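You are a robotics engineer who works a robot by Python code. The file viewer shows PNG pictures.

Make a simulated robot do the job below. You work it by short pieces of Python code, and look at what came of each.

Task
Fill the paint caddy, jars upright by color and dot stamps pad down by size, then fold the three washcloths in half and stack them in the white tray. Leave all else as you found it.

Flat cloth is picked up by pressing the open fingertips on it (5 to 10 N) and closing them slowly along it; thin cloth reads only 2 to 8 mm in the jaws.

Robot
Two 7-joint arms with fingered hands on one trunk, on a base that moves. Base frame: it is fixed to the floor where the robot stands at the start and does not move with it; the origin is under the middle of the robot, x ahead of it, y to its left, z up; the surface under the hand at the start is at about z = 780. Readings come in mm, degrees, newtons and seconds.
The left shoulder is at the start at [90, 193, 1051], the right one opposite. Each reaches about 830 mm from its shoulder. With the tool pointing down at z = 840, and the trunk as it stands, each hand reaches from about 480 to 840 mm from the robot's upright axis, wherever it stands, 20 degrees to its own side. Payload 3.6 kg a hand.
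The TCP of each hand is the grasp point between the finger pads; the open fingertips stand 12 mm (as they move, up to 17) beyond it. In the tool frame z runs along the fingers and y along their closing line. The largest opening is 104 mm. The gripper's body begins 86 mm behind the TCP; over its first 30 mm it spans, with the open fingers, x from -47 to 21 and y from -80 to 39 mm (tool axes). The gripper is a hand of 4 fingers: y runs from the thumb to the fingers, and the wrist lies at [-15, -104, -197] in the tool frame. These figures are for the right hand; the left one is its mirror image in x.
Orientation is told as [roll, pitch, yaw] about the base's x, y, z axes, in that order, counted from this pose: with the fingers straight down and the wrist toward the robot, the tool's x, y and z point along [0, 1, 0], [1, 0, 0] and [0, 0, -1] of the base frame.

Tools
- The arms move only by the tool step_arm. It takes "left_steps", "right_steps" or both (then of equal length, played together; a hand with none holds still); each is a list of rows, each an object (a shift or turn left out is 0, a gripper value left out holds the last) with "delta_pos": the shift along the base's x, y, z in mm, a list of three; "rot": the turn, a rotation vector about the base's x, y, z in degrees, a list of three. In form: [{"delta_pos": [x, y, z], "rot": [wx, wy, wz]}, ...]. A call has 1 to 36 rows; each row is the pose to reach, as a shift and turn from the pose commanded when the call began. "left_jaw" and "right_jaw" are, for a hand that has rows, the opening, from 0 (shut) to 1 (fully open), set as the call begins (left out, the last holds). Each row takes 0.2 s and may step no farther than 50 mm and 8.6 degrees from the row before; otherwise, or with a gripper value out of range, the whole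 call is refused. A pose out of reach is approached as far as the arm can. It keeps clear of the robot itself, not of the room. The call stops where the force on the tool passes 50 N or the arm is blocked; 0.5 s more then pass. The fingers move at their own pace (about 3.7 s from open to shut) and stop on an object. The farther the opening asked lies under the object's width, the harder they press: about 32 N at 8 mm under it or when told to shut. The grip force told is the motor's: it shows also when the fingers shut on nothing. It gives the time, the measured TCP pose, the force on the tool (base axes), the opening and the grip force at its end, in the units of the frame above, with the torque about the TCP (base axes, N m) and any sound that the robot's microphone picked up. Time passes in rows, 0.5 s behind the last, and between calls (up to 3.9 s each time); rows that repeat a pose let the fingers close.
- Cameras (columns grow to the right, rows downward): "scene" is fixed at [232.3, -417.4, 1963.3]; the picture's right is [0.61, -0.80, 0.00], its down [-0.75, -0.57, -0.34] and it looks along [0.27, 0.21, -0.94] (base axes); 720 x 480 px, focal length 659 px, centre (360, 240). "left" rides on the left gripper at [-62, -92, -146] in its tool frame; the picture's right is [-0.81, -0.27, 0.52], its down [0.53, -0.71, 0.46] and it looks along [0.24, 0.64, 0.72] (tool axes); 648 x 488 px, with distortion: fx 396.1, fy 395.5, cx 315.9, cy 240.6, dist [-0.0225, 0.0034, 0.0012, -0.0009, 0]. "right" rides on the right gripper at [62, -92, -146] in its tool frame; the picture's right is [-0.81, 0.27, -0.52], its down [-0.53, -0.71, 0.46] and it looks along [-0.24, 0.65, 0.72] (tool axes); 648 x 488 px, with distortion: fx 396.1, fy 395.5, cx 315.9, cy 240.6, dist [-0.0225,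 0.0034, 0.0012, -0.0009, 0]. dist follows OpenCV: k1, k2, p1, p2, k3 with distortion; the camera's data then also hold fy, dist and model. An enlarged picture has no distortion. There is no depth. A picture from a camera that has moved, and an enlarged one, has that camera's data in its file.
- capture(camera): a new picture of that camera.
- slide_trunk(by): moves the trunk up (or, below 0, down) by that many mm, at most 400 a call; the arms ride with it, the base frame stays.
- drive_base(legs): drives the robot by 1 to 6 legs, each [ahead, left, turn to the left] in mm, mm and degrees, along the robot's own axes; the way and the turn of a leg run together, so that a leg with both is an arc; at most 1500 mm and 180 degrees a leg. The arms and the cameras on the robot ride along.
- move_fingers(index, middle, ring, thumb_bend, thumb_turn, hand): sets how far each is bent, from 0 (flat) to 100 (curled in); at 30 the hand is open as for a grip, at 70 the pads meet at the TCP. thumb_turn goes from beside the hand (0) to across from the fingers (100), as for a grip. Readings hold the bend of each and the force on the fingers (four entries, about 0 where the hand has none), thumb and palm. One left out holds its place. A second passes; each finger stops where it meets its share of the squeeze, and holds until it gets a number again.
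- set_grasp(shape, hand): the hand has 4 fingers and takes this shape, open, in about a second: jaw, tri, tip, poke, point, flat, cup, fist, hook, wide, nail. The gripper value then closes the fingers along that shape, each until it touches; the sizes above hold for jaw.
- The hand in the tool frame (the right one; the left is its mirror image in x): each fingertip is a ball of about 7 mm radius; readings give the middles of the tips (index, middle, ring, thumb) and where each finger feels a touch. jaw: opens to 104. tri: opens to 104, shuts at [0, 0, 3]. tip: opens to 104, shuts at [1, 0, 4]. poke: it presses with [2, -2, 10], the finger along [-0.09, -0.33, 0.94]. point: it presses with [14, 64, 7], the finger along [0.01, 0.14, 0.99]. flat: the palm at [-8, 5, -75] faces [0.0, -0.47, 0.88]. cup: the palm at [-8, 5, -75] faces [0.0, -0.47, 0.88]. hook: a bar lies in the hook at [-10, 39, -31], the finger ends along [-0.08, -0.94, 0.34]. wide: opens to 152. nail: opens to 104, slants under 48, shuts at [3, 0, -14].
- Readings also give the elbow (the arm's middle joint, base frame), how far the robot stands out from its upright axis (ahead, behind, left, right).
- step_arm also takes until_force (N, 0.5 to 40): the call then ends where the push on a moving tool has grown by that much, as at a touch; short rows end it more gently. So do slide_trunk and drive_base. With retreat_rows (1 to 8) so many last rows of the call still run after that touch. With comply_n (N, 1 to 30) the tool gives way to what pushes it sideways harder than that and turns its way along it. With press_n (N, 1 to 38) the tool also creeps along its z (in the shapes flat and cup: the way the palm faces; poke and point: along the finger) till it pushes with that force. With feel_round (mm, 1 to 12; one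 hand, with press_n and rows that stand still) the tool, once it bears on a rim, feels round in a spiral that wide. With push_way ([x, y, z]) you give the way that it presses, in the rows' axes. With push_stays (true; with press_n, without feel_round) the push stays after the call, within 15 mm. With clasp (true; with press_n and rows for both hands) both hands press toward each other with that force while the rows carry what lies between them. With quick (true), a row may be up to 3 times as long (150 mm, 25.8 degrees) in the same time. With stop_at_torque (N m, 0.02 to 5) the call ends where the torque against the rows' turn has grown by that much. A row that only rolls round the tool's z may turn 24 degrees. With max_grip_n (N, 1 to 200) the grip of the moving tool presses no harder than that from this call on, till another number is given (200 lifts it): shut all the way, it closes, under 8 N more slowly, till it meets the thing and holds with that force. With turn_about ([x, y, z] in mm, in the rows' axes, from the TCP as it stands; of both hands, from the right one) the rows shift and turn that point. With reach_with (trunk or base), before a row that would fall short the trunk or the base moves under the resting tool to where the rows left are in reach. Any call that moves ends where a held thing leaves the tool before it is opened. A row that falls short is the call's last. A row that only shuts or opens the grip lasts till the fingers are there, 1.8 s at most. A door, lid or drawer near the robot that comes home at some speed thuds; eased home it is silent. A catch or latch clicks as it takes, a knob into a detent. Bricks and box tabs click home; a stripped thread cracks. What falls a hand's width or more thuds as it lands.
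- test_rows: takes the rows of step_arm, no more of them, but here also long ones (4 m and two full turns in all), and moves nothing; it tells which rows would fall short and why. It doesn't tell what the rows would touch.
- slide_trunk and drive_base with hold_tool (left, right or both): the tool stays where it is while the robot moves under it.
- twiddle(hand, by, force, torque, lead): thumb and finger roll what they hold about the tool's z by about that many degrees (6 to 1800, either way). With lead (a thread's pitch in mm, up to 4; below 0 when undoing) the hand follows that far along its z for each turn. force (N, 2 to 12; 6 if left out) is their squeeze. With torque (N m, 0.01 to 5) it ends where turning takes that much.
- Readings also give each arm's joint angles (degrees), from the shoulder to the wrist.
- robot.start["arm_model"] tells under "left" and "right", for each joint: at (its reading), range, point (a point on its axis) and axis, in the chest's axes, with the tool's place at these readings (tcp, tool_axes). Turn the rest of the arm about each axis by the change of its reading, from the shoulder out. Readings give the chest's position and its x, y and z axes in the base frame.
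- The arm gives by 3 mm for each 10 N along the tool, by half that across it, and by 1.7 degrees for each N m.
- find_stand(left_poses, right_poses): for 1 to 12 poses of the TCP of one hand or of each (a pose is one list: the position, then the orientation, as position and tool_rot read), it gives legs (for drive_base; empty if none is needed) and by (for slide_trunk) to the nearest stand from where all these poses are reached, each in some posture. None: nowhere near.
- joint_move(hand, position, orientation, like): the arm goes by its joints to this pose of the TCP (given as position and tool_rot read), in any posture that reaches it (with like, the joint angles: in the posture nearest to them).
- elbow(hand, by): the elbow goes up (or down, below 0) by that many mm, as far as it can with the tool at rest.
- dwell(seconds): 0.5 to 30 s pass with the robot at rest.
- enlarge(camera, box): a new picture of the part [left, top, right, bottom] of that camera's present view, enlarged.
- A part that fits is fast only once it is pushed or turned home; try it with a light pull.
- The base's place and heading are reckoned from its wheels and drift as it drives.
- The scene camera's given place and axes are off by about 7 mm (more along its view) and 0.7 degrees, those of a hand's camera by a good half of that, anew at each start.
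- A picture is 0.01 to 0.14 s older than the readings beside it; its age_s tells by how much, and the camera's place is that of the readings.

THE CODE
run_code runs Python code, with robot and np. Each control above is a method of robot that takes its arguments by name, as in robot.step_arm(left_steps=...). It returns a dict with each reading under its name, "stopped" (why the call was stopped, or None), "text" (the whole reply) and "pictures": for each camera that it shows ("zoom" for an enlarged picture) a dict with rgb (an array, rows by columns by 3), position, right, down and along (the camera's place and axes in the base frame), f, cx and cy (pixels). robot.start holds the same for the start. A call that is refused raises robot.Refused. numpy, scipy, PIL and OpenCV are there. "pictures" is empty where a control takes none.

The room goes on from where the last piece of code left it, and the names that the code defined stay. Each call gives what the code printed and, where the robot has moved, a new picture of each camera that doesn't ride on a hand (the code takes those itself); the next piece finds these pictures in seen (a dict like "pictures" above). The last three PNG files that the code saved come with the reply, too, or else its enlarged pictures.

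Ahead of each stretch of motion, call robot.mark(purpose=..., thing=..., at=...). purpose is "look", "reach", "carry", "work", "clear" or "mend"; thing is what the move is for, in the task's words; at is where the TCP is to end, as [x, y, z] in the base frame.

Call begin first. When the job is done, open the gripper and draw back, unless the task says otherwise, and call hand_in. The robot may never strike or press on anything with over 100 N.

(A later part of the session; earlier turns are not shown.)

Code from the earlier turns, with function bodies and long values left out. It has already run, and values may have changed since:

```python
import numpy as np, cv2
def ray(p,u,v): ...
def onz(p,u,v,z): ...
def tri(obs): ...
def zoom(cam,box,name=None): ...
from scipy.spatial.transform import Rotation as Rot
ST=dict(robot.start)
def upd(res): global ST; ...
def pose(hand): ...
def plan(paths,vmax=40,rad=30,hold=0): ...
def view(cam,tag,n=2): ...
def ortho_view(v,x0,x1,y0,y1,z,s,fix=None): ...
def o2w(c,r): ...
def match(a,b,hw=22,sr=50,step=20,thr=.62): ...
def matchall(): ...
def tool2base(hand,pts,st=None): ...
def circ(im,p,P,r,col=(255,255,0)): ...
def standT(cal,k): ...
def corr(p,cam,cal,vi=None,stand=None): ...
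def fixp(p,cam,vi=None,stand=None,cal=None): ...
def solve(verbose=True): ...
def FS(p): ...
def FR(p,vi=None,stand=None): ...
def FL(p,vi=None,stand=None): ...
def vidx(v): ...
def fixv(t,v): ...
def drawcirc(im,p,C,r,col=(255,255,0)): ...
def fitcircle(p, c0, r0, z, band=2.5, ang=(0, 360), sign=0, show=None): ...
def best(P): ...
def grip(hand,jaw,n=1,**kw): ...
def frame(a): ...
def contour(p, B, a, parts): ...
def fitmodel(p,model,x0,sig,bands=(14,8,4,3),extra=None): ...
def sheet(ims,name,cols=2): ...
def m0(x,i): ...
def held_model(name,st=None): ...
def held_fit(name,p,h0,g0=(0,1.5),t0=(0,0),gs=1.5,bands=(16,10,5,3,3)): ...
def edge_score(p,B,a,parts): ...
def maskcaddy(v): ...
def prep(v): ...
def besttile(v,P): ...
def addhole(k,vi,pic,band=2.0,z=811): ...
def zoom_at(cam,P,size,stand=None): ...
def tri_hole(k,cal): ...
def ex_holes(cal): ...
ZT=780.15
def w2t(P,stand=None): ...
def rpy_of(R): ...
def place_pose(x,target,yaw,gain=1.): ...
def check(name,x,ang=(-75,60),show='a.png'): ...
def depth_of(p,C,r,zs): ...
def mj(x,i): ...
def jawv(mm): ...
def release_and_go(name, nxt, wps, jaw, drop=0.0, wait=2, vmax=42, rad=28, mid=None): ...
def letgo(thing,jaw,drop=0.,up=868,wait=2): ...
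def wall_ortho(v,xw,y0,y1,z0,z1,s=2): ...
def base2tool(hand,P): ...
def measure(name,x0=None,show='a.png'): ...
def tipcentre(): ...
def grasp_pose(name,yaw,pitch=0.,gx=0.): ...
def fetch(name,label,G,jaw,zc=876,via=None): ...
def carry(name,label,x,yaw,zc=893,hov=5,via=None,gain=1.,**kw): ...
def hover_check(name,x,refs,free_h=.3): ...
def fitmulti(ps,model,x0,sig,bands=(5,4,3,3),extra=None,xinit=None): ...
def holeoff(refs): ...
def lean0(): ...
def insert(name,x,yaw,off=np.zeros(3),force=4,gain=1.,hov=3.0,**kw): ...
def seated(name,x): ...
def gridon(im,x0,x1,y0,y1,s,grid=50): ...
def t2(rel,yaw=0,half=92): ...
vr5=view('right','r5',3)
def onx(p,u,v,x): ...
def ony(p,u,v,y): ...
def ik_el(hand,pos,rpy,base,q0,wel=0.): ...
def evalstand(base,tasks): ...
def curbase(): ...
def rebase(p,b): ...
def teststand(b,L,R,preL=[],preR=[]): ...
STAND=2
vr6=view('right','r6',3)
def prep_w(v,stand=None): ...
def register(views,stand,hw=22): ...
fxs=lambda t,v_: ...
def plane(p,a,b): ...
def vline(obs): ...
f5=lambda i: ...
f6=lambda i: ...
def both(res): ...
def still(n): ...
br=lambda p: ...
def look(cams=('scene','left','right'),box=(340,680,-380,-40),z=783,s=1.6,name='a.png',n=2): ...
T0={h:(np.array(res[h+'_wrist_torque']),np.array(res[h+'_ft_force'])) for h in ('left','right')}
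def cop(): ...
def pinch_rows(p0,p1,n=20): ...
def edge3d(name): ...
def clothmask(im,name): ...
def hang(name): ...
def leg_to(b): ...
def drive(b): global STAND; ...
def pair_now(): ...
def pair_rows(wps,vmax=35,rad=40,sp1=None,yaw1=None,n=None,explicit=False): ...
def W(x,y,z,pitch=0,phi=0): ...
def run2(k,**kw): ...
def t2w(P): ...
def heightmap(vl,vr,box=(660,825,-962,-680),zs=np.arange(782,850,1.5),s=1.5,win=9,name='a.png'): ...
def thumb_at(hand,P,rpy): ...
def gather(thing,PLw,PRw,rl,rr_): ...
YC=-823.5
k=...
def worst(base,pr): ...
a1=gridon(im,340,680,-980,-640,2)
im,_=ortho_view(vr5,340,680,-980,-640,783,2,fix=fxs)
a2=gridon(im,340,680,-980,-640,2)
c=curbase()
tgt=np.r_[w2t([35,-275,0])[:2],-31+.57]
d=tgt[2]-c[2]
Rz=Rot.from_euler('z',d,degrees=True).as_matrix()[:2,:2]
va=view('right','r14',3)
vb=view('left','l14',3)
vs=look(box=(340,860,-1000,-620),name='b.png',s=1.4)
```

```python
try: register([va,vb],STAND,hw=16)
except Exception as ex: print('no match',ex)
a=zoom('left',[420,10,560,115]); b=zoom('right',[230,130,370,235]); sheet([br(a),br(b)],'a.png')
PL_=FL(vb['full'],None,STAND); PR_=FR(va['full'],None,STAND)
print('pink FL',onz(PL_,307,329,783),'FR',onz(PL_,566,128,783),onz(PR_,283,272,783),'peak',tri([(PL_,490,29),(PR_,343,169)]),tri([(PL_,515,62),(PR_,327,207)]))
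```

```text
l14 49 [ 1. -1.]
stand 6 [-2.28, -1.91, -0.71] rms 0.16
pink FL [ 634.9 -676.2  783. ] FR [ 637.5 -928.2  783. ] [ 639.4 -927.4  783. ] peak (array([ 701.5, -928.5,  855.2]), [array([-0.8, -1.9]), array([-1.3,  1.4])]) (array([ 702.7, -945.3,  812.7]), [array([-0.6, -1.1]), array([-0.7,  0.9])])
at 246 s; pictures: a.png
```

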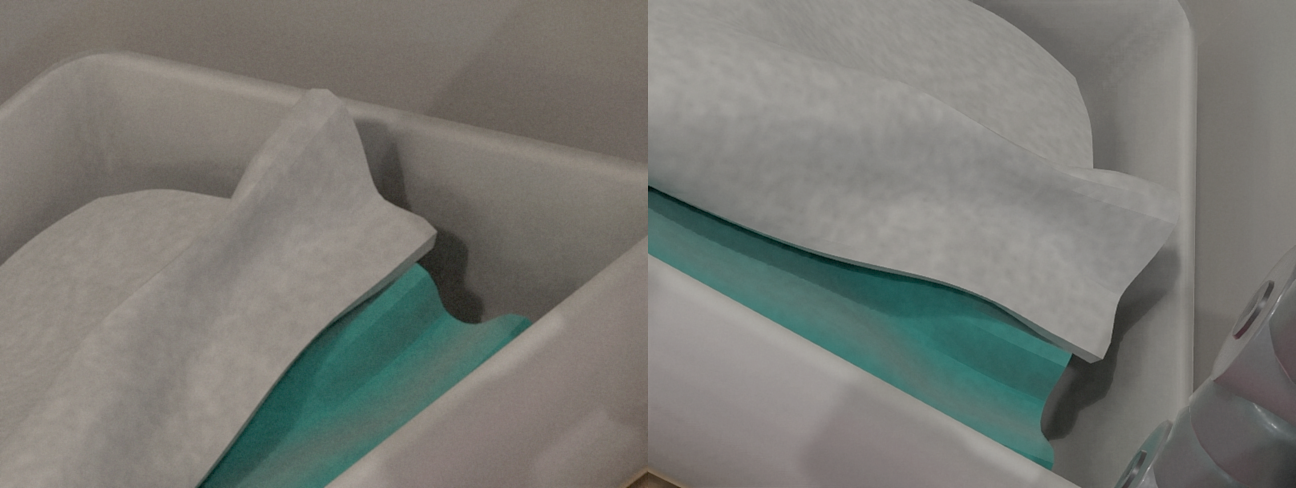

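```python
A_=FL(a,None,STAND); B_=FR(b,None,STAND)
for u,v in (((345,108),(528,222)),((328,90),(527,195)),((305,90),(503,180)),((383,200),(470,293)),((437,233),(463,345)),((433,248),(455,362)),((232,198),(445,168)),((440,290),(410,385)),((470,323),(393,425))):
    print(tri([(A_,*u),(B_,*v)]))
c_=zoom('right',[0,0,130,100]); d_=zoom('scene',[625,295,720,400]); sheet([br(c_),br(d_)],'a.png')
```

```text
(array([ 716.2, -942.6,  839.5]), [array([-2.9, -6.6]), array([-4.3,  5.1])])
(array([ 707.8, -934.1,  850.1]), [array([-2.4, -5.4]), array([-3.5,  4.2])])
(array([ 699.5, -924.5,  856.8]), [array([1. , 1.9]), array([ 1.2, -1.7])])
(array([ 710.6, -942.3,  822.4]), [array([-3.3, -6.8]), array([-4.4,  5.6])])
(array([ 702.2, -945.2,  816.2]), [array([ -5.1, -10.9]), array([-7.1,  8.7])])
(array([ 714.8, -953.8,  802.5]), [array([-3.3, -6.2]), array([-4. ,  5.3])])
(array([ 743.4, -934.8,  821.1]), [array([-3.6, -8.3]), array([-5.6,  6.6])])
(array([ 699.2, -942. ,  805.5]), [array([-1.6, -2.6]), array([-1.6,  2.4])])
(array([ 695.2, -943.8,  798. ]), [array([-1.4, -2.2]), array([-1.4,  2.1])])
at 246 s; pictures: a.png
```

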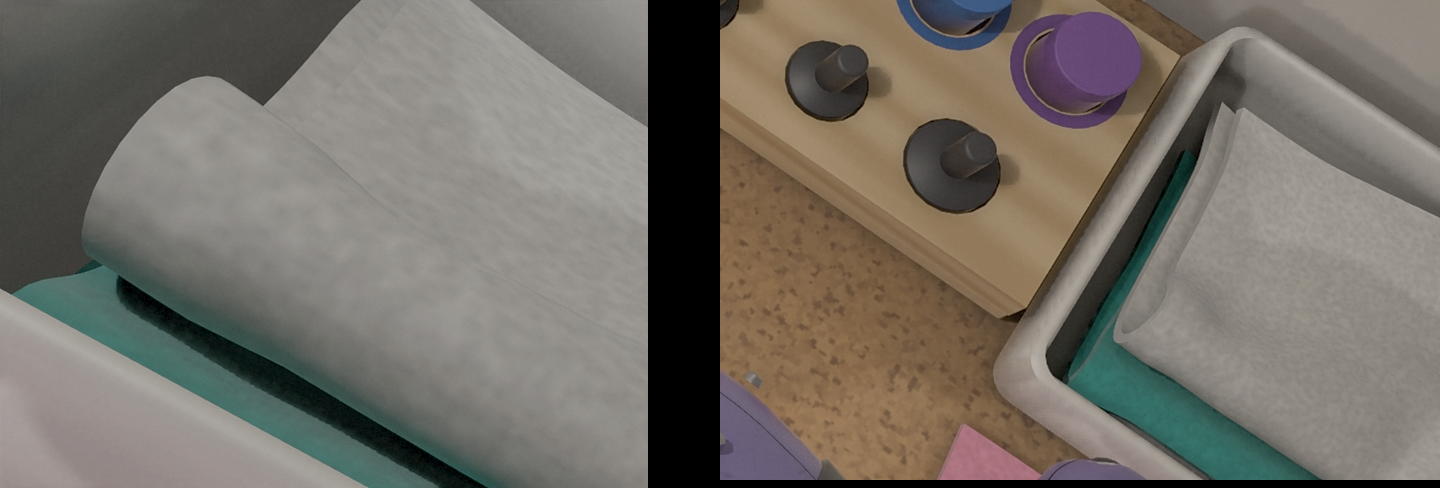

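```python
robot.mark(purpose='reach',thing='pink washcloth',at=[float(v) for v in w2t([514,-896,793])])
PLw=np.array([513.5,-714,783]); PRw=np.array([514,-896,783]); rl=[-4,.2,-3]; rr_=[-4,.2,-3]
path={'left':[np.r_[w2t(PLw+[0,0,50]),rl],np.r_[w2t(PLw+[0,0,12.5]),rl]],'right':[np.r_[w2t(PRw+[0,0,50]),rr_],np.r_[w2t(PRw+[0,0,12.5]),rr_]]}
res=run2(plan(path,20,25),left_jaw=.72,right_jaw=.72,max_grip_n=30)
if res:
    for h in ('left','right'): T0[h]=(np.array(res[h+'_wrist_torque']),np.array(res[h+'_ft_force']))
    print(res['left_fingertips'],res['right_fingertips'])
    robot.mark(purpose='work',thing='pink washcloth',at=[float(v) for v in w2t([514,-896,793])])
    res=both(upd(robot.step_arm(**still(3),press_n=10))); cop()
```

```text
t=248.1 left [521.5, -713.1, 795.4] [-4.0, 0.0, -3.1] F [-0.3, -0.1, -0.1] open 75.6 grip 0.0 ff [0.1, 0.0, 0.0, 0.0, 0.1, 0.1] stopped None
t=248.1 right [523.3, -895.7, 794.4] [-3.9, 0.2, -2.9] F [-0.4, 0.5, 0.7] open 75.2 grip 0.1 ff [0.0, 0.0, 0.0, 0.0, 0.0, 0.0] stopped None
elbow [162.0, -760.0, 991.0] [108.3, 35.7, -63.9, 47.4, 79.1, -56.6, -23.0] [114.2, -13.5, -85.2, 50.9, 40.1, -86.6, 93.8]
[[0.3, 45.4, 3.8], [8.7, -4.2, -46.4], [23.9, -6.7, -54.7], [-0.5, -45.0, 3.2]] [[0.2, 44.1, 3.4], [-9.1, -4.2, -47.3], [-25.3, -7.2, -55.0], [0.0, -45.2, 3.6]]
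t=249.2 left [521.1, -713.6, 792.6] [-4.2, -0.2, -3.2] F [-0.1, 1.2, 10.1] open 73.8 grip 0.0 ff [0.1, 0.0, 0.1, 0.0, 0.0, 0.0] stopped None
t=249.2 right [523.9, -895.3, 792.6] [-4.0, -0.1, -2.9] F [-0.8, -0.2, 8.0] open 73.8 grip 0.1 ff [0.0, 0.0, 0.0, 0.0, 0.0, 0.0] stopped None
left torque [0.04, 0.04, 0.03] F [ 0.2  1.3 10.2] centre of pressure ahead -4.0 [0.3, 45.4, 3.8] [0.1, -45.5, 2.6]
right torque [0.0, -0.01, 0.0] F [-0.4 -0.7  7.3] centre of pressure ahead 2.0 [0.2, 44.1, 3.4] [-1.0, -45.8, 3.3]
at 249 s; pictures: scene
```

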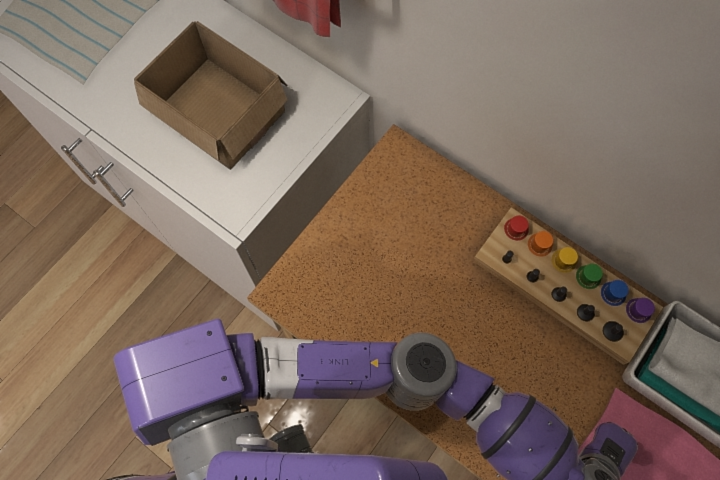

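```python
res=both(upd(robot.step_arm(left_steps=pinch_rows(.1,.15,13),right_steps=pinch_rows(.05,.1,13),press_n=10,left_jaw=.14,right_jaw=.14,max_grip_n=30))); cop()
vs=look(box=(340,680,-980,-640)); sheet([br(vs['left']['full']),br(vs['right']['full'])],'b.png')
print(t2w(pose('left')[:3]),t2w(pose('right')[:3]))
```

```text
t=252.3 left [520.0, -715.6, 792.7] [-4.5, 0.2, -3.1] F [-1.3, -2.2, 10.7] open 12.6 grip 1.0 ff [0.0, 0.0, 0.1, 0.0, 0.0, 0.1] stopped None
t=252.3 right [522.7, -895.1, 793.4] [-3.9, 0.1, -2.9] F [-3.6, 1.4, 10.1] open 12.6 grip 0.9 ff [0.0, 0.0, 0.0, 0.0, 0.0, 0.0] stopped None
left torque [-0.04, 0.09, -0.02] F [-1.  -2.1 10.8] centre of pressure ahead -8.0 [-1.5, 10.2, 3.7] [-1.1, -12.5, 2.5]
right torque [0.03, 0.12, 0.0] F [-3.2  0.9  9.4] centre of pressure ahead -10.0 [0.2, 9.1, 2.9] [-1.0, -15.3, 3.1]
[ 513.2 -716.5  792.7] [ 513.6 -896.   793.4]
at 252 s; pictures: scene, a.png, b.png
```

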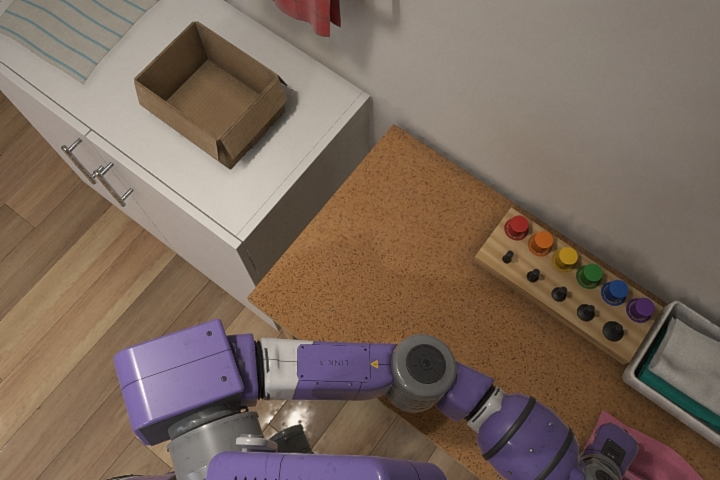

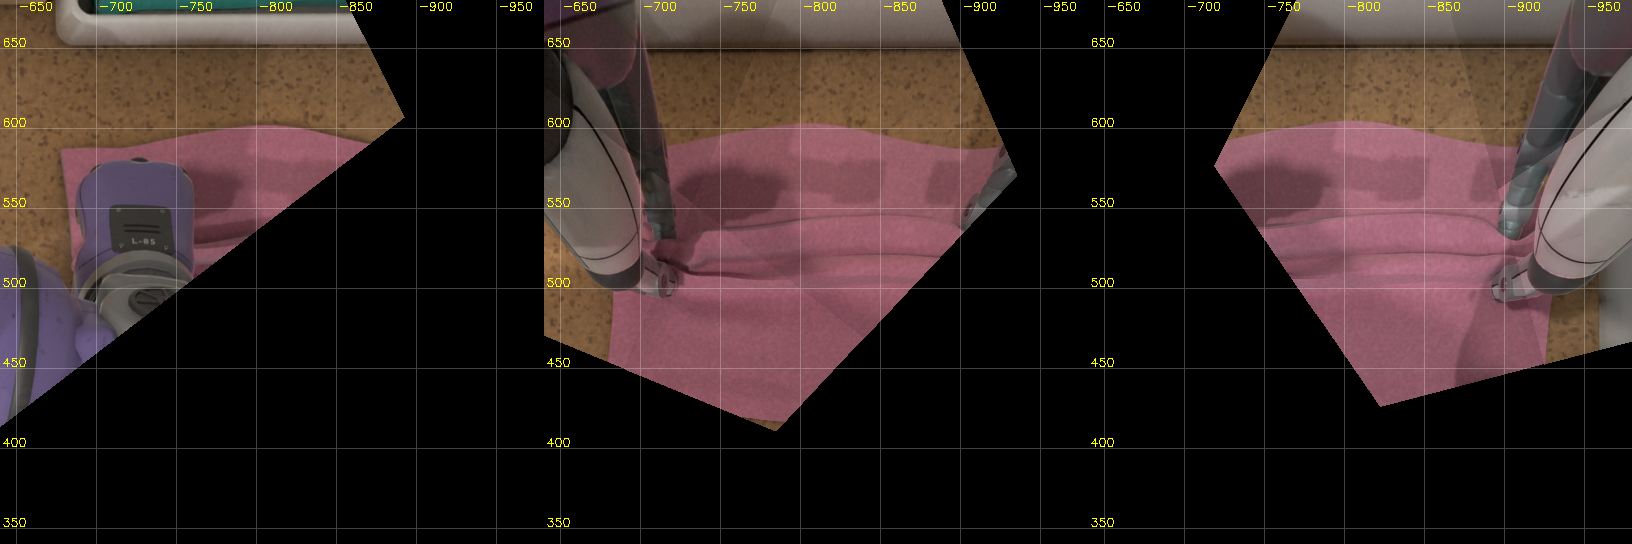

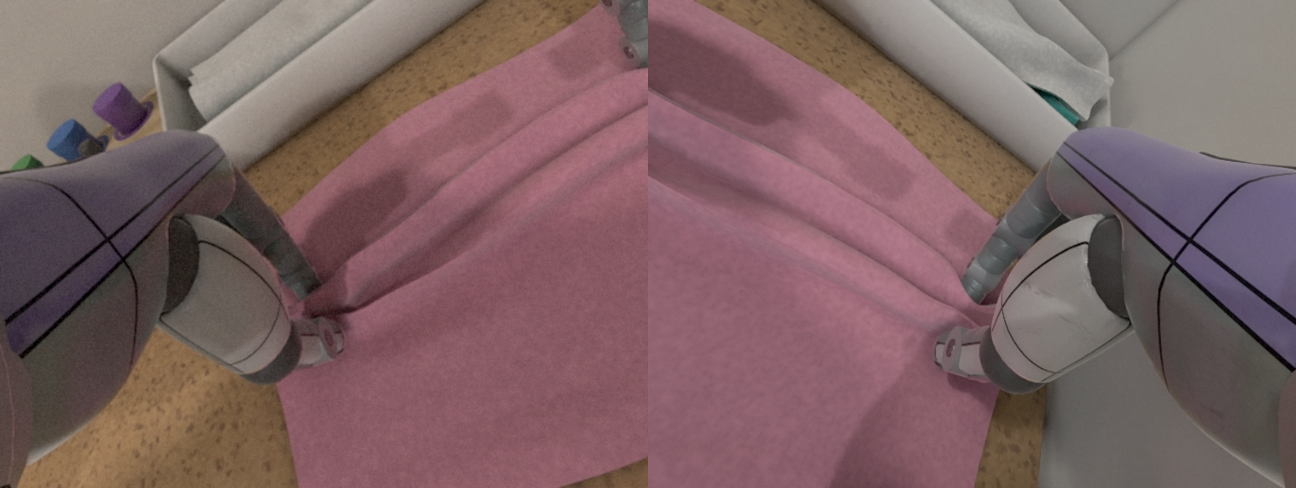

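```python
res=both(upd(robot.step_arm(**still(1),left_jaw=0.,right_jaw=0.,max_grip_n=10))); print(res['left_fingertips'],res['right_fingertips'])
robot.mark(purpose='work',thing='pink washcloth',at=[525,-885,945])
pl,pr=pose('left'),pose('right')
res=run2(plan({'left':[pl+[0,-.5,35,0,0,0],np.r_[pl[0]-5,pl[1]+15,955,pl[3],-8,pl[5]]],'right':[pr+[0,0,35,0,0,0],np.r_[pr[0]-5,pr[1]+16,955,pr[3],-8,pr[5]]]},22,25))
print(res['left_fingertips'],res['right_fingertips'])
sheet([br(robot.capture(camera='left')['pictures']['left']),br(robot.capture(camera='right')['pictures']['right'])],'a.png')
```

```text
t=253.2 left [519.5, -715.3, 792.8] [-4.4, 0.3, -3.1] F [-2.1, -1.8, 9.4] open 11.2 grip 10.3 ff [0.0, 0.1, 0.0, 0.1, 0.1, 0.0] stopped None
t=253.2 right [522.1, -895.5, 793.6] [-3.9, 0.2, -3.0] F [-4.4, 1.3, 10.2] open 8.0 grip 10.2 ff [0.0, 0.0, 0.0, 0.0, 0.0, 0.1] stopped None
[[-2.6, 9.6, 3.1], [9.4, -3.7, -55.2], [24.9, -6.9, -63.1], [-0.3, -10.6, 1.5]] [[2.2, 8.1, 3.3], [-8.2, -2.7, -55.1], [-24.1, -6.2, -63.6], [-0.8, -14.6, 3.0]]
t=255.7 left [516.3, -699.1, 948.9] [-3.9, -7.7, -3.0] F [-0.2, -0.5, -0.8] open 10.1 grip 10.4 ff [0.1, 0.0, 0.0, 0.0, 0.1, 0.0] stopped None
t=255.7 right [518.5, -880.4, 948.3] [-3.7, -7.9, -3.1] F [-0.3, 0.5, -0.6] open 7.3 grip 9.6 ff [0.0, 0.0, 0.0, 0.1, 0.0, 0.0] stopped None
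elbow [130.0, -782.0, 1039.0] [117.4, 43.4, -59.0, 63.8, 78.1, -65.5, -12.2] [132.2, -10.3, -85.5, 62.5, 49.7, -98.4, 95.3]
[[-1.8, 10.4, 2.9], [9.0, -3.0, -58.1], [26.0, -4.9, -66.0], [-0.7, -9.7, 1.9]] [[2.2, 8.1, 3.3], [-9.0, -2.0, -58.0], [-24.6, -4.1, -65.3], [-1.1, -11.8, 3.3]]
at 256 s; pictures: scene, a.png
```

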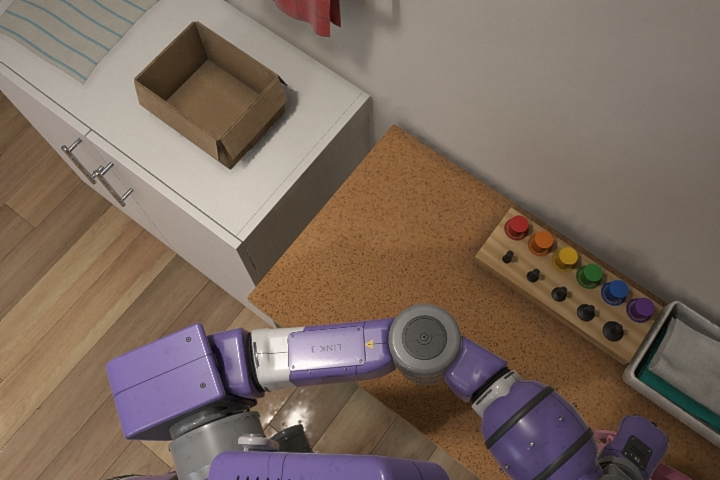

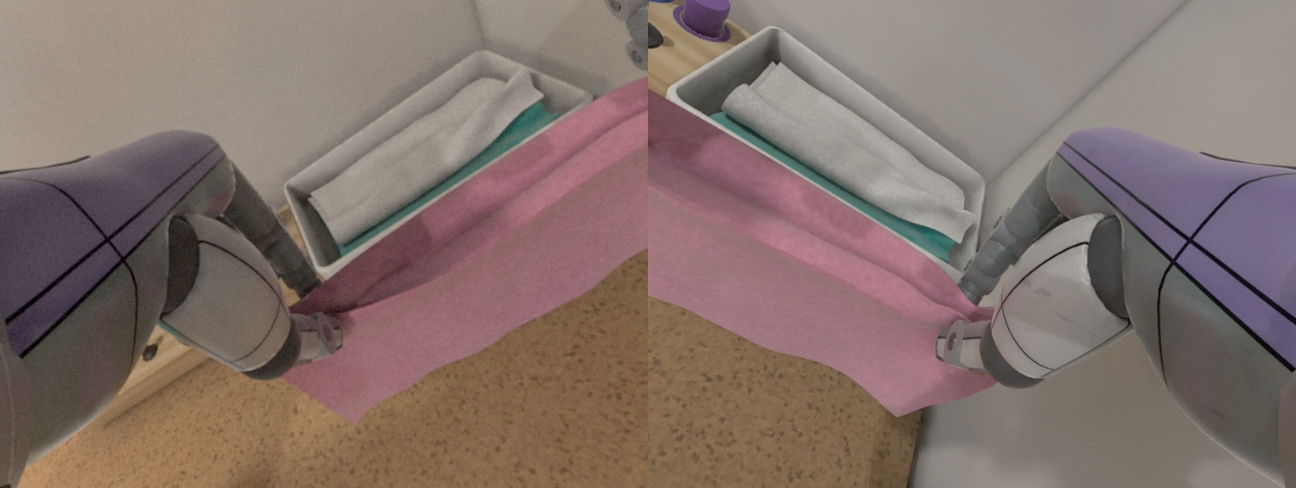

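```python
robot.mark(purpose='carry',thing='pink washcloth',at=[725,-910,850])
drive([155,-338,-25])
va=view('right','r15',3); vb=view('left','l15',3)
try: register([va,vb],STAND,hw=16)
except Exception as ex: print('no match',ex)
sheet([br(vb['full']),br(va['full'])],'a.png')
print(t2w(pose('left')[:3]),t2w(pose('right')[:3]))
```

```text
leg [134.9, 2.9, 4.9] -> [ 154.4 -337.2  -25.1] None elbows [554.0, -404.0, 1096.0] [292.0, -831.0, 1039.0] [760.0, 290.0, 260.0, 460.0]
t=258.2 left [670.0, -716.2, 948.8] [-4.0, -7.9, 1.8] F [-0.5, -0.1, -0.2] open 8.0 grip 10.1 ff [0.1, 0.1, 0.1, 0.0, 0.1, 0.0] stopped None
t=258.2 right [687.2, -896.2, 948.4] [-4.2, -7.8, 1.7] F [-0.4, 0.5, -0.4] open 7.3 grip 10.0 ff [0.0, 0.0, 0.0, 0.1, 0.1, 0.0] stopped None
l15 12 [-1.9 -1.2]
stand 7 [-3.91, -3.15, -0.78] rms 0.22
[ 661.1 -720.3  948.8] [ 675.8 -900.5  948.4]
at 262 s; pictures: scene, a.png
```

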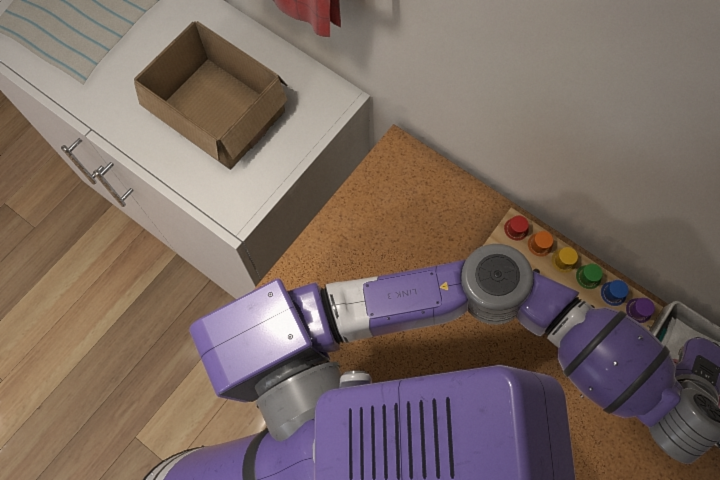

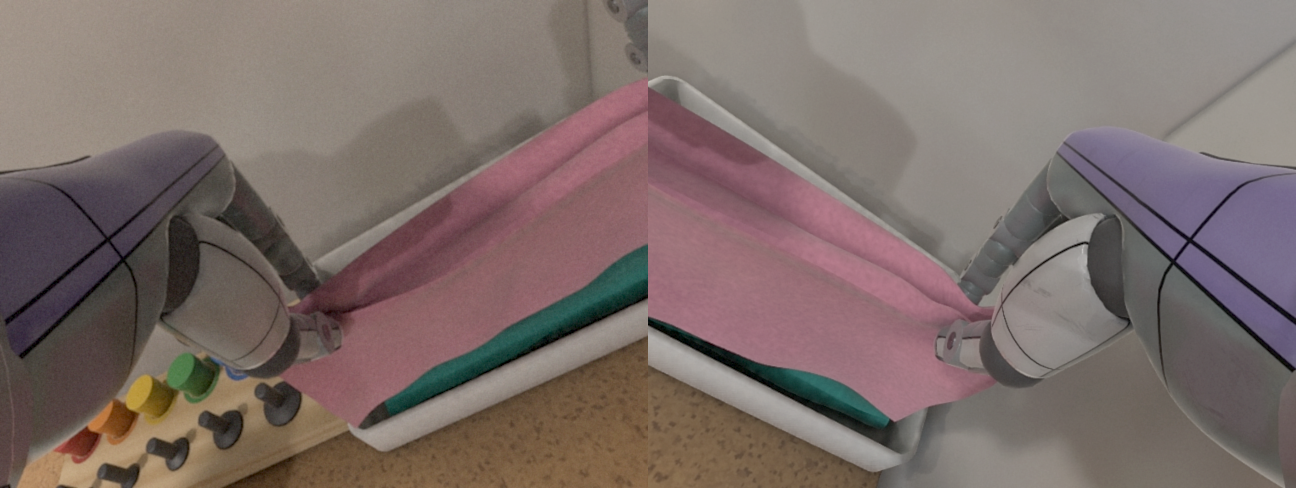

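```python
PL_=FL(vb['full'],None,STAND); PR_=FR(va['full'],None,STAND); print('tray feet',onz(PL_,385,451,ZT),onz(PR_,228,472,ZT),'far left rim',onz(PR_,20,77,822))
YC=-822
k=pair_rows([W(725,-815,975,-18,1),W(775,YC,960,-25,0),W(792,YC,935,-28,0)],vmax=26,rad=40,yaw1=(-5,-5))
res=run2(k)
va=view('right','r16',2); vb=view('left','l16',2)
sheet([br(vb['full']),br(va['full'])],'a.png'); zs_=zoom('scene',[610,280,720,400],'b.png');
```

```text
tray feet [ 653.6 -680.9  780.1] [ 656.6 -958.4  780.1] far left rim [ 818.5 -675.1  822. ]
t=264.4 left [801.0, -725.4, 935.4] [-3.9, -28.0, -4.2] F [-0.5, -0.4, -0.3] open 7.7 grip 9.9 ff [0.0, 0.0, 0.0, 0.1, 0.0, 0.0] stopped None
t=264.4 right [802.7, -906.6, 934.7] [-4.2, -28.2, -4.0] F [0.1, 0.6, -0.2] open 8.0 grip 10.4 ff [0.0, 0.0, 0.0, 0.0, 0.0, 0.1] stopped None
elbow [352.0, -790.0, 1012.0] [112.7, 29.7, -54.1, 45.3, 73.3, -38.1, -17.4] [127.4, -8.9, -93.9, 50.2, 29.7, -76.9, 89.7]
at 266 s; pictures: scene, a.png, b.png
```

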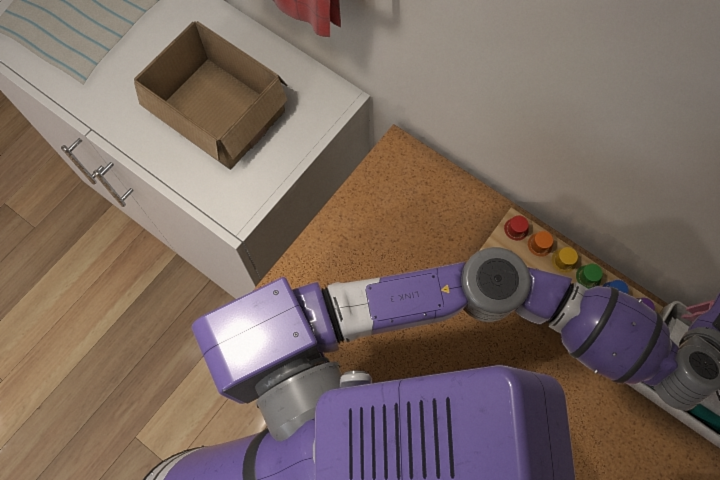

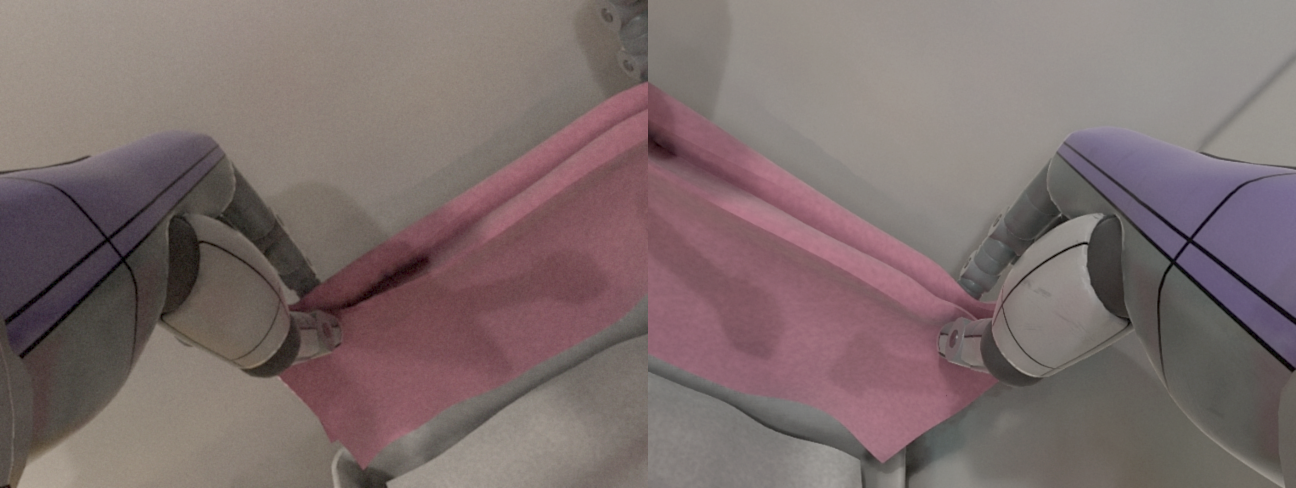

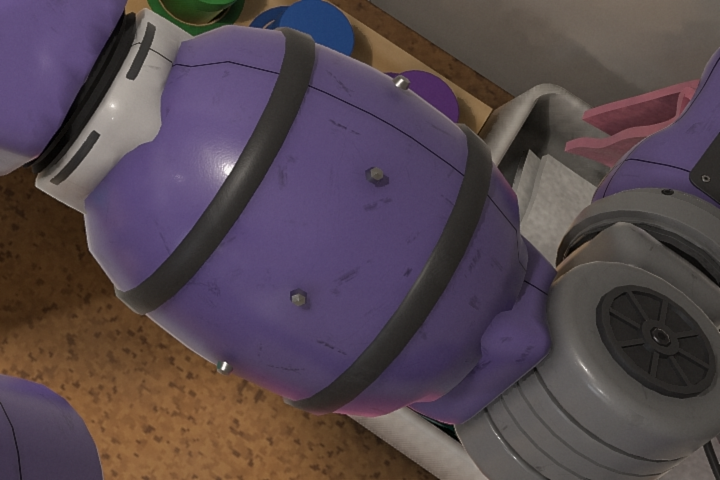

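```python
PL_=FL(vb['full'],None,STAND); PR_=FR(va['full'],None,STAND)
print('NL',tri([(FS(zs_),566,149),(PL_,363,470)]),'FL',tri([(FS(zs_),584,116),(PL_,331,442)]))
o,d=ray(PR_,233,464); T=t2w(tool2base('right',[0,0,3])[0]); print('NR',[((o+t*d).round().tolist(),round(np.linalg.norm(o+t*d-T))) for t in range(230,280,10)],T)
```

```text
NL (array([ 794.4, -697.1,  831.6]), [array([ 0.6, -0.3]), array([0. , 0.6])]) FL (array([ 801. , -690.8,  854.5]), [array([ 1.1, -0.4]), array([-0. ,  0.9])])
NR [([776.0, -930.0, 847.0], 89), ([782.0, -935.0, 839.0], 96), ([787.0, -939.0, 832.0], 104), ([792.0, -944.0, 825.0], 112), ([798.0, -948.0, 818.0], 120)] [ 792.6 -912.8  932.1]
at 266 s; pictures: none, as the robot has not moved
```

```python
YC=-822.5
robot.mark(purpose='carry',thing='pink washcloth',at=[float(v) for v in w2t([727,-913,843])])
k=pair_rows([W(796,YC,918,-29),W(805,YC,903,-32),W(796,YC,884,-33),W(770,YC,864,-32),W(748,YC,850,-30),W(727,YC,843,-28)],vmax=11,rad=10)
res=run2(k)
vs=look(box=(620,860,-1000,-640),z=812,s=1.6)
sheet([br(vs['left']['full']),br(vs['right']['full'])],'b.png'); zoom('scene',[610,280,720,400],'c.png');
```

```text
t=269.2 left [736.1, -726.8, 842.9] [-3.9, -28.2, -4.1] F [-0.4, -0.7, 0.0] open 7.7 grip 9.6 ff [0.0, 0.1, 0.1, 0.1, 0.1, 0.1] stopped None
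t=269.2 right [739.3, -908.2, 843.5] [-4.0, -27.8, -4.0] F [0.3, 0.4, -0.8] open 8.0 grip 9.7 ff [0.0, 0.0, 0.0, 0.0, 0.0, 0.0] stopped None
elbow [276.0, -822.0, 956.0] [97.1, 42.9, -54.5, 65.7, 69.0, -30.3, -8.1] [113.7, -8.8, -91.3, 61.6, 14.4, -86.6, 97.6]
at 269 s; pictures: scene, a.png, b.png, c.png
```

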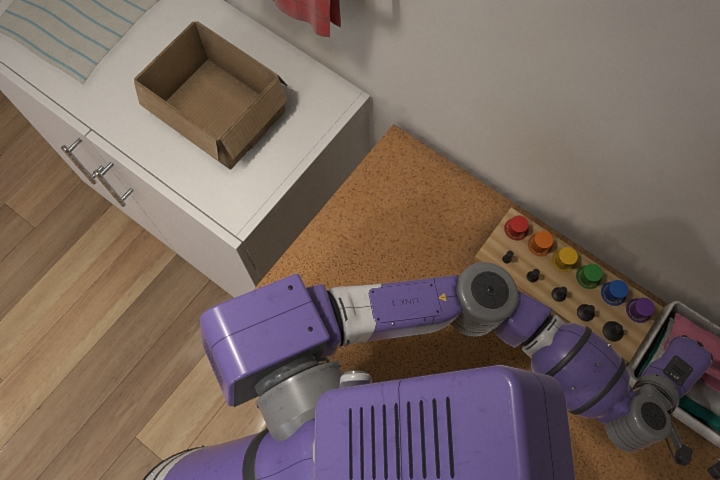

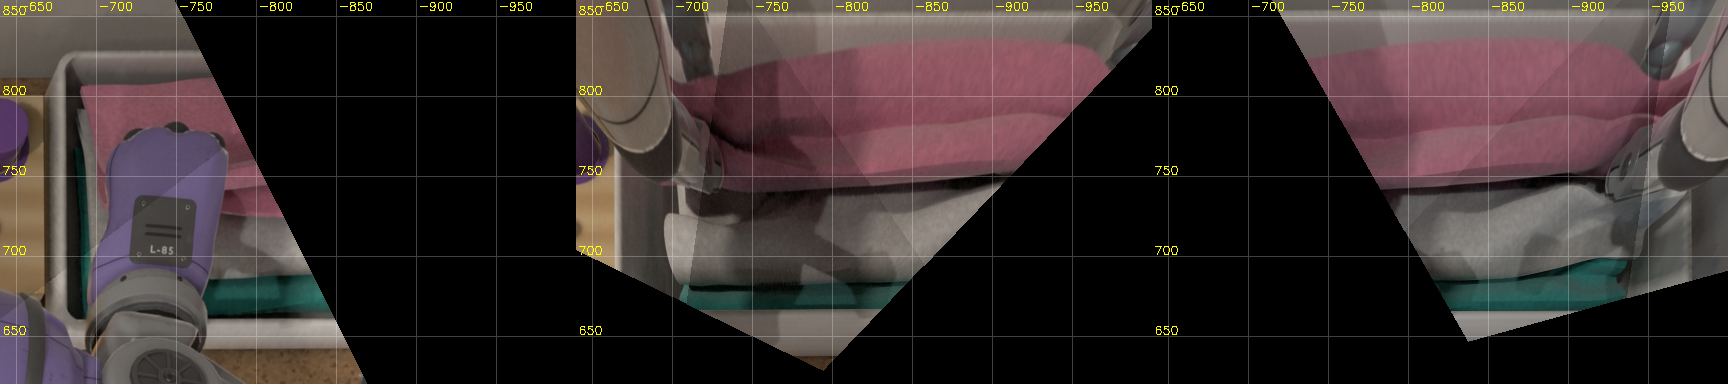

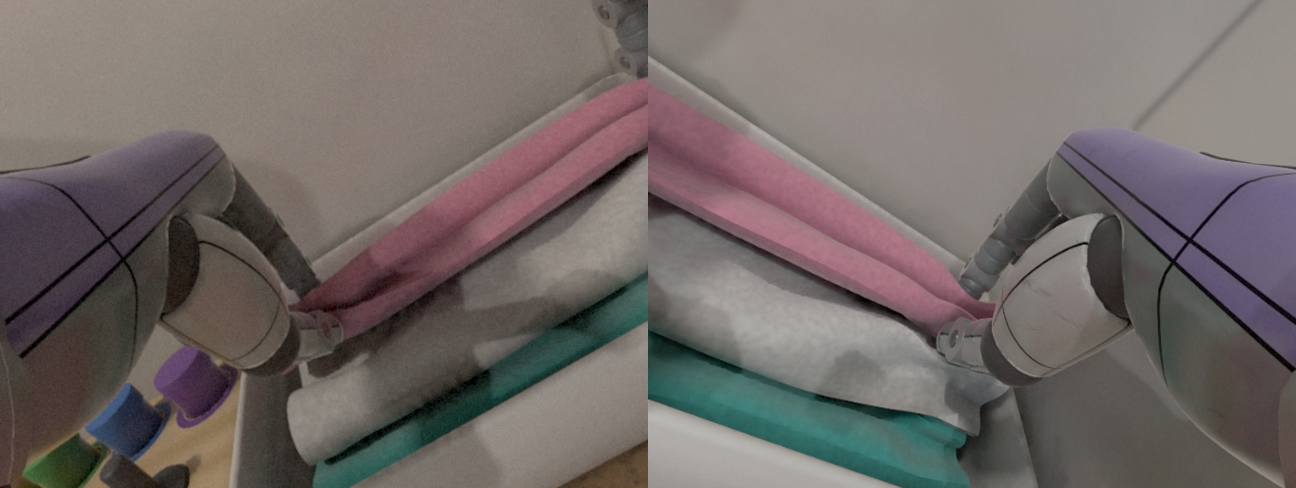

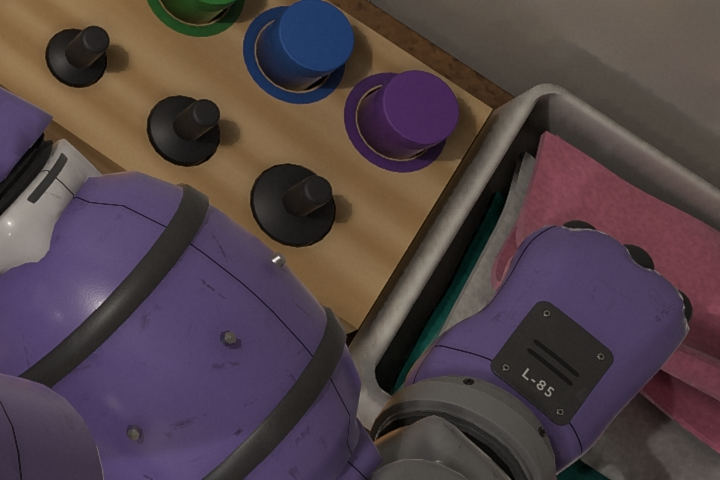

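```python
res=run2(pair_rows([W(715,YC,845,-28)],vmax=6))
robot.mark(purpose='clear',thing='pink washcloth',at=[float(v) for v in w2t([700,-905,915])])
k=pair_rows([W(715,YC,846,-28),W(714,YC,849,-27),W(712,YC,854,-25),W(709,YC,862,-22),W(706,YC,873,-19),W(703,YC+2,887,-16),W(700,YC+5,901,-13),W(698,YC+8,912,-11),W(697,YC+9,917,-10)],explicit=True)
res=run2(k,left_jaw=.5,right_jaw=.5)
vs=look(box=(620,860,-1000,-640),z=815,s=1.6)
sheet([br(vs['left']['full']),br(vs['right']['full'])],'b.png'); zoom('scene',[610,280,720,400],'c.png');
```

```text
t=270.3 left [723.9, -727.5, 844.4] [-4.3, -27.8, -4.0] F [-0.3, -0.5, -0.1] open 7.7 grip 10.4 ff [0.0, 0.0, 0.0, 0.1, 0.0, 0.0] stopped None
t=270.3 right [726.5, -908.2, 844.6] [-4.0, -27.9, -4.0] F [0.4, 0.2, -0.4] open 8.0 grip 9.5 ff [0.0, 0.0, 0.0, 0.0, 0.0, 0.0] stopped None
elbow [261.0, -827.0, 955.0] [95.6, 45.5, -54.0, 69.6, 67.9, -30.5, -5.8] [113.5, -8.8, -90.8, 63.9, 14.4, -88.7, 98.2]
t=272.8 left [705.8, -718.7, 917.8] [-4.1, -9.9, -4.1] F [-0.4, -0.3, -0.5] open 52.8 grip 0.0 ff [0.0, 0.1, 0.1, 0.0, 0.0, 0.0] stopped None
t=272.8 right [707.7, -899.3, 917.1] [-4.1, -10.1, -4.2] F [0.1, -0.2, -0.2] open 52.8 grip 0.2 ff [0.0, 0.0, 0.0, 0.0, 0.0, 0.0] stopped None
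elbow [299.0, -826.0, 1017.0] [112.6, 41.6, -57.4, 64.8, 69.6, -60.2, -4.2] [126.2, -7.0, -83.9, 62.9, 41.3, -91.3, 88.7]
at 273 s; pictures: scene, a.png, b.png, c.png
```

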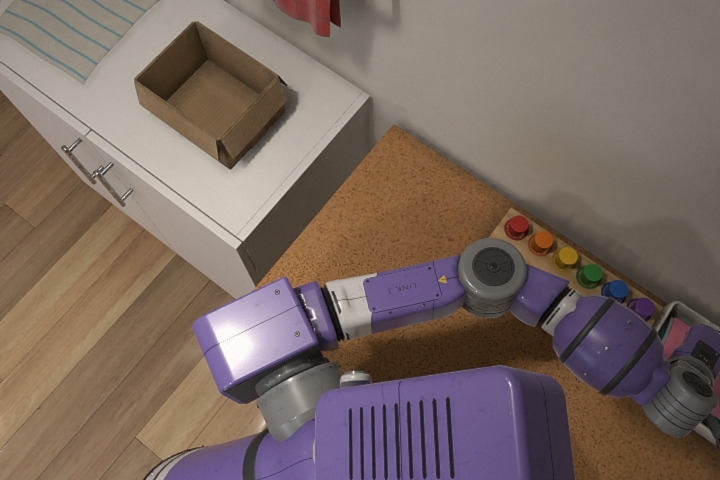

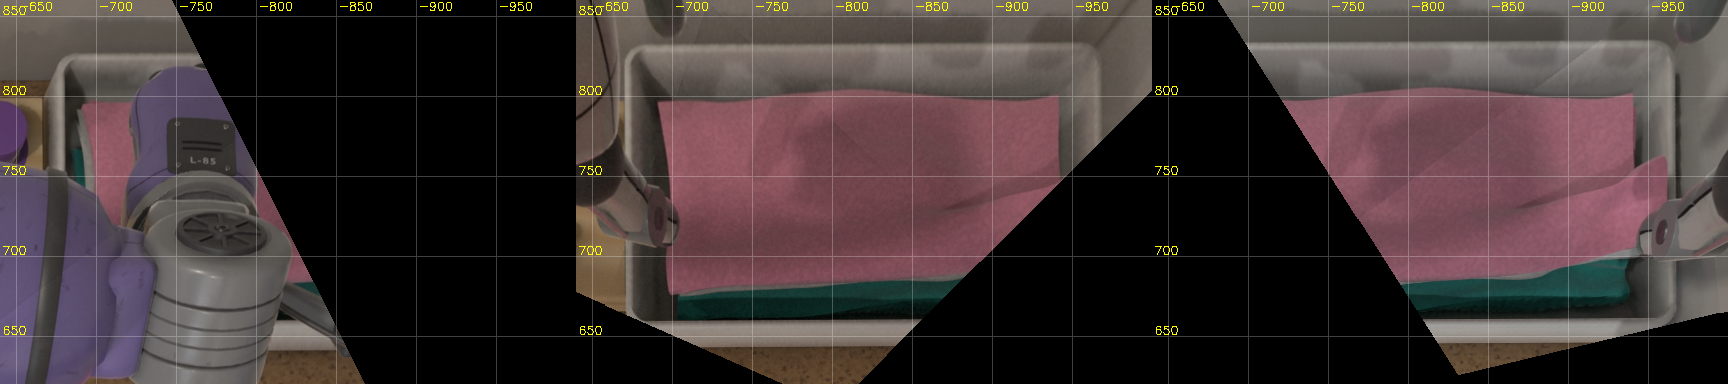

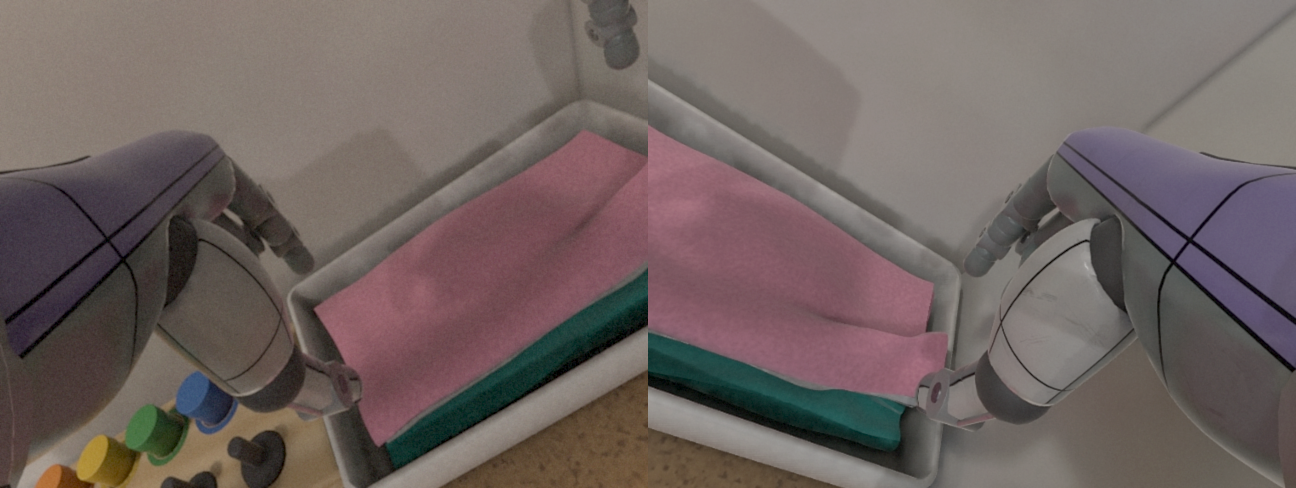

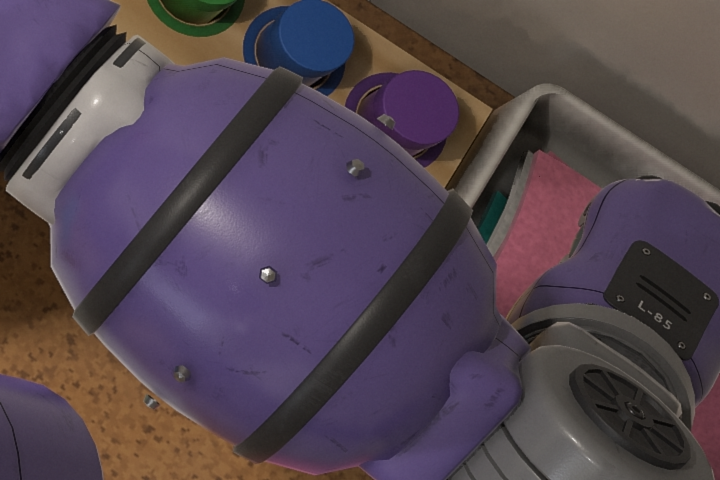

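```python
v=look(box=(620,860,-1000,-640),z=815)
from PIL import Image
r=robot.capture(camera='right')['pictures']['right']['rgb']
l=robot.capture(camera='left')['pictures']['left']['rgb']
Image.fromarray(np.hstack([l,r]).astype(np.uint8)).save('b.png')
z=robot.enlarge(camera='scene',box=[600,280,720,420])['pictures']['zoom']['rgb']
Image.fromarray(z.astype(np.uint8)).save('c.png')
```

```text
at 273 s; pictures: a.png, b.png, c.png
```

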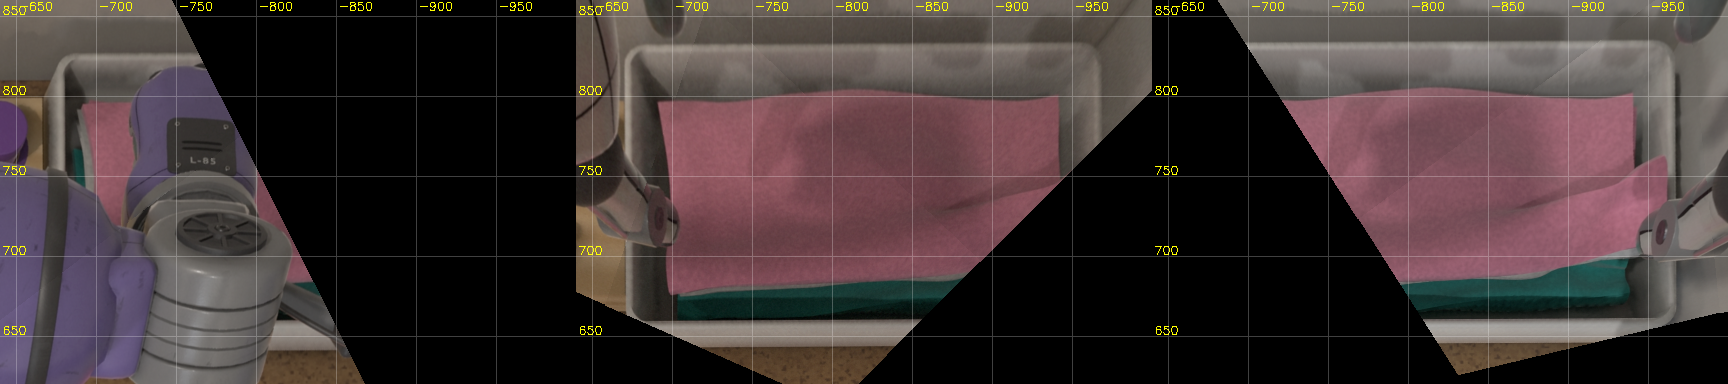

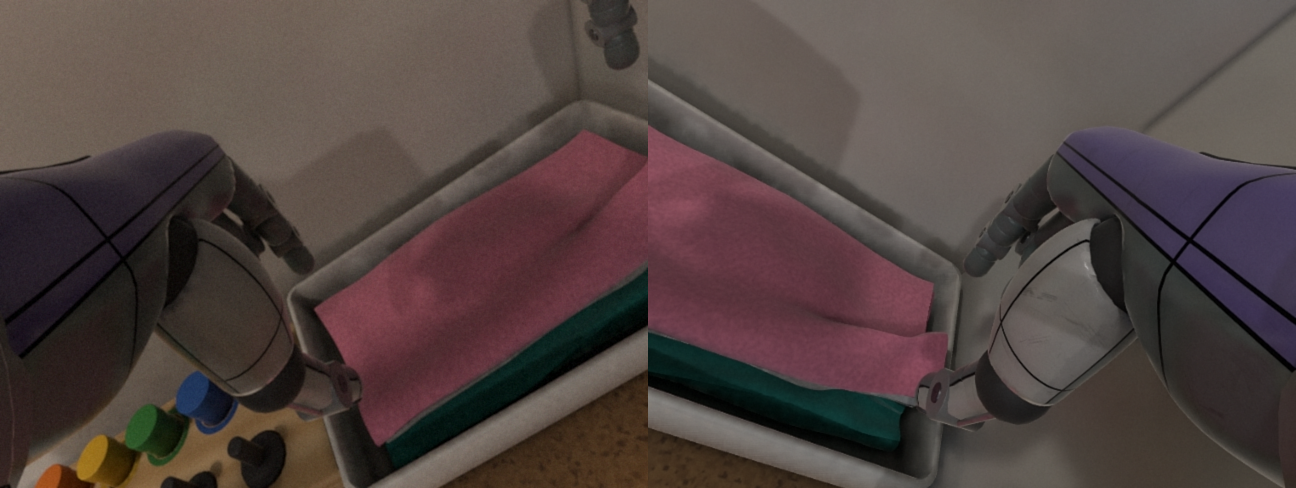

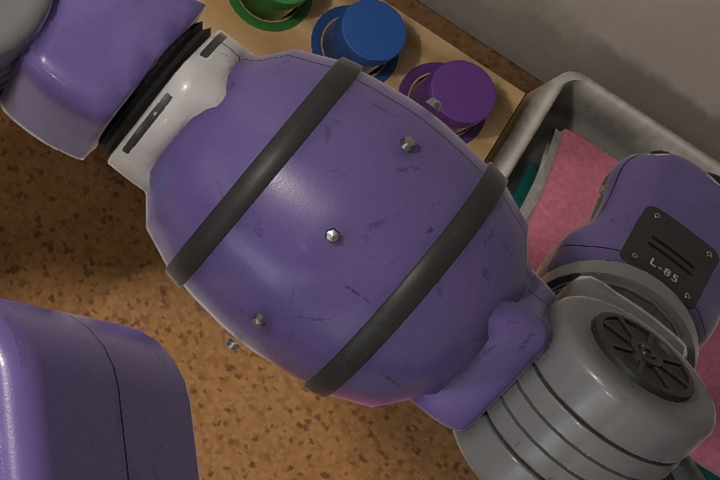

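```python
z1=robot.enlarge(camera='right',box=[120,250,330,460])['pictures']['zoom']['rgb']
z2=robot.enlarge(camera='left',box=[290,270,470,480])['pictures']['zoom']['rgb']
z3=robot.enlarge(camera='left',box=[498,100,648,320])['pictures']['zoom']['rgb']
def br2(a): return Image.fromarray((255*(np.clip(a/255.,0,1))**0.65).astype(np.uint8))
br2(z1).save('a.png');br2(z2).save('b.png');br2(z3).save('c.png')
```

```text
at 273 s; pictures: a.png, b.png, c.png
```

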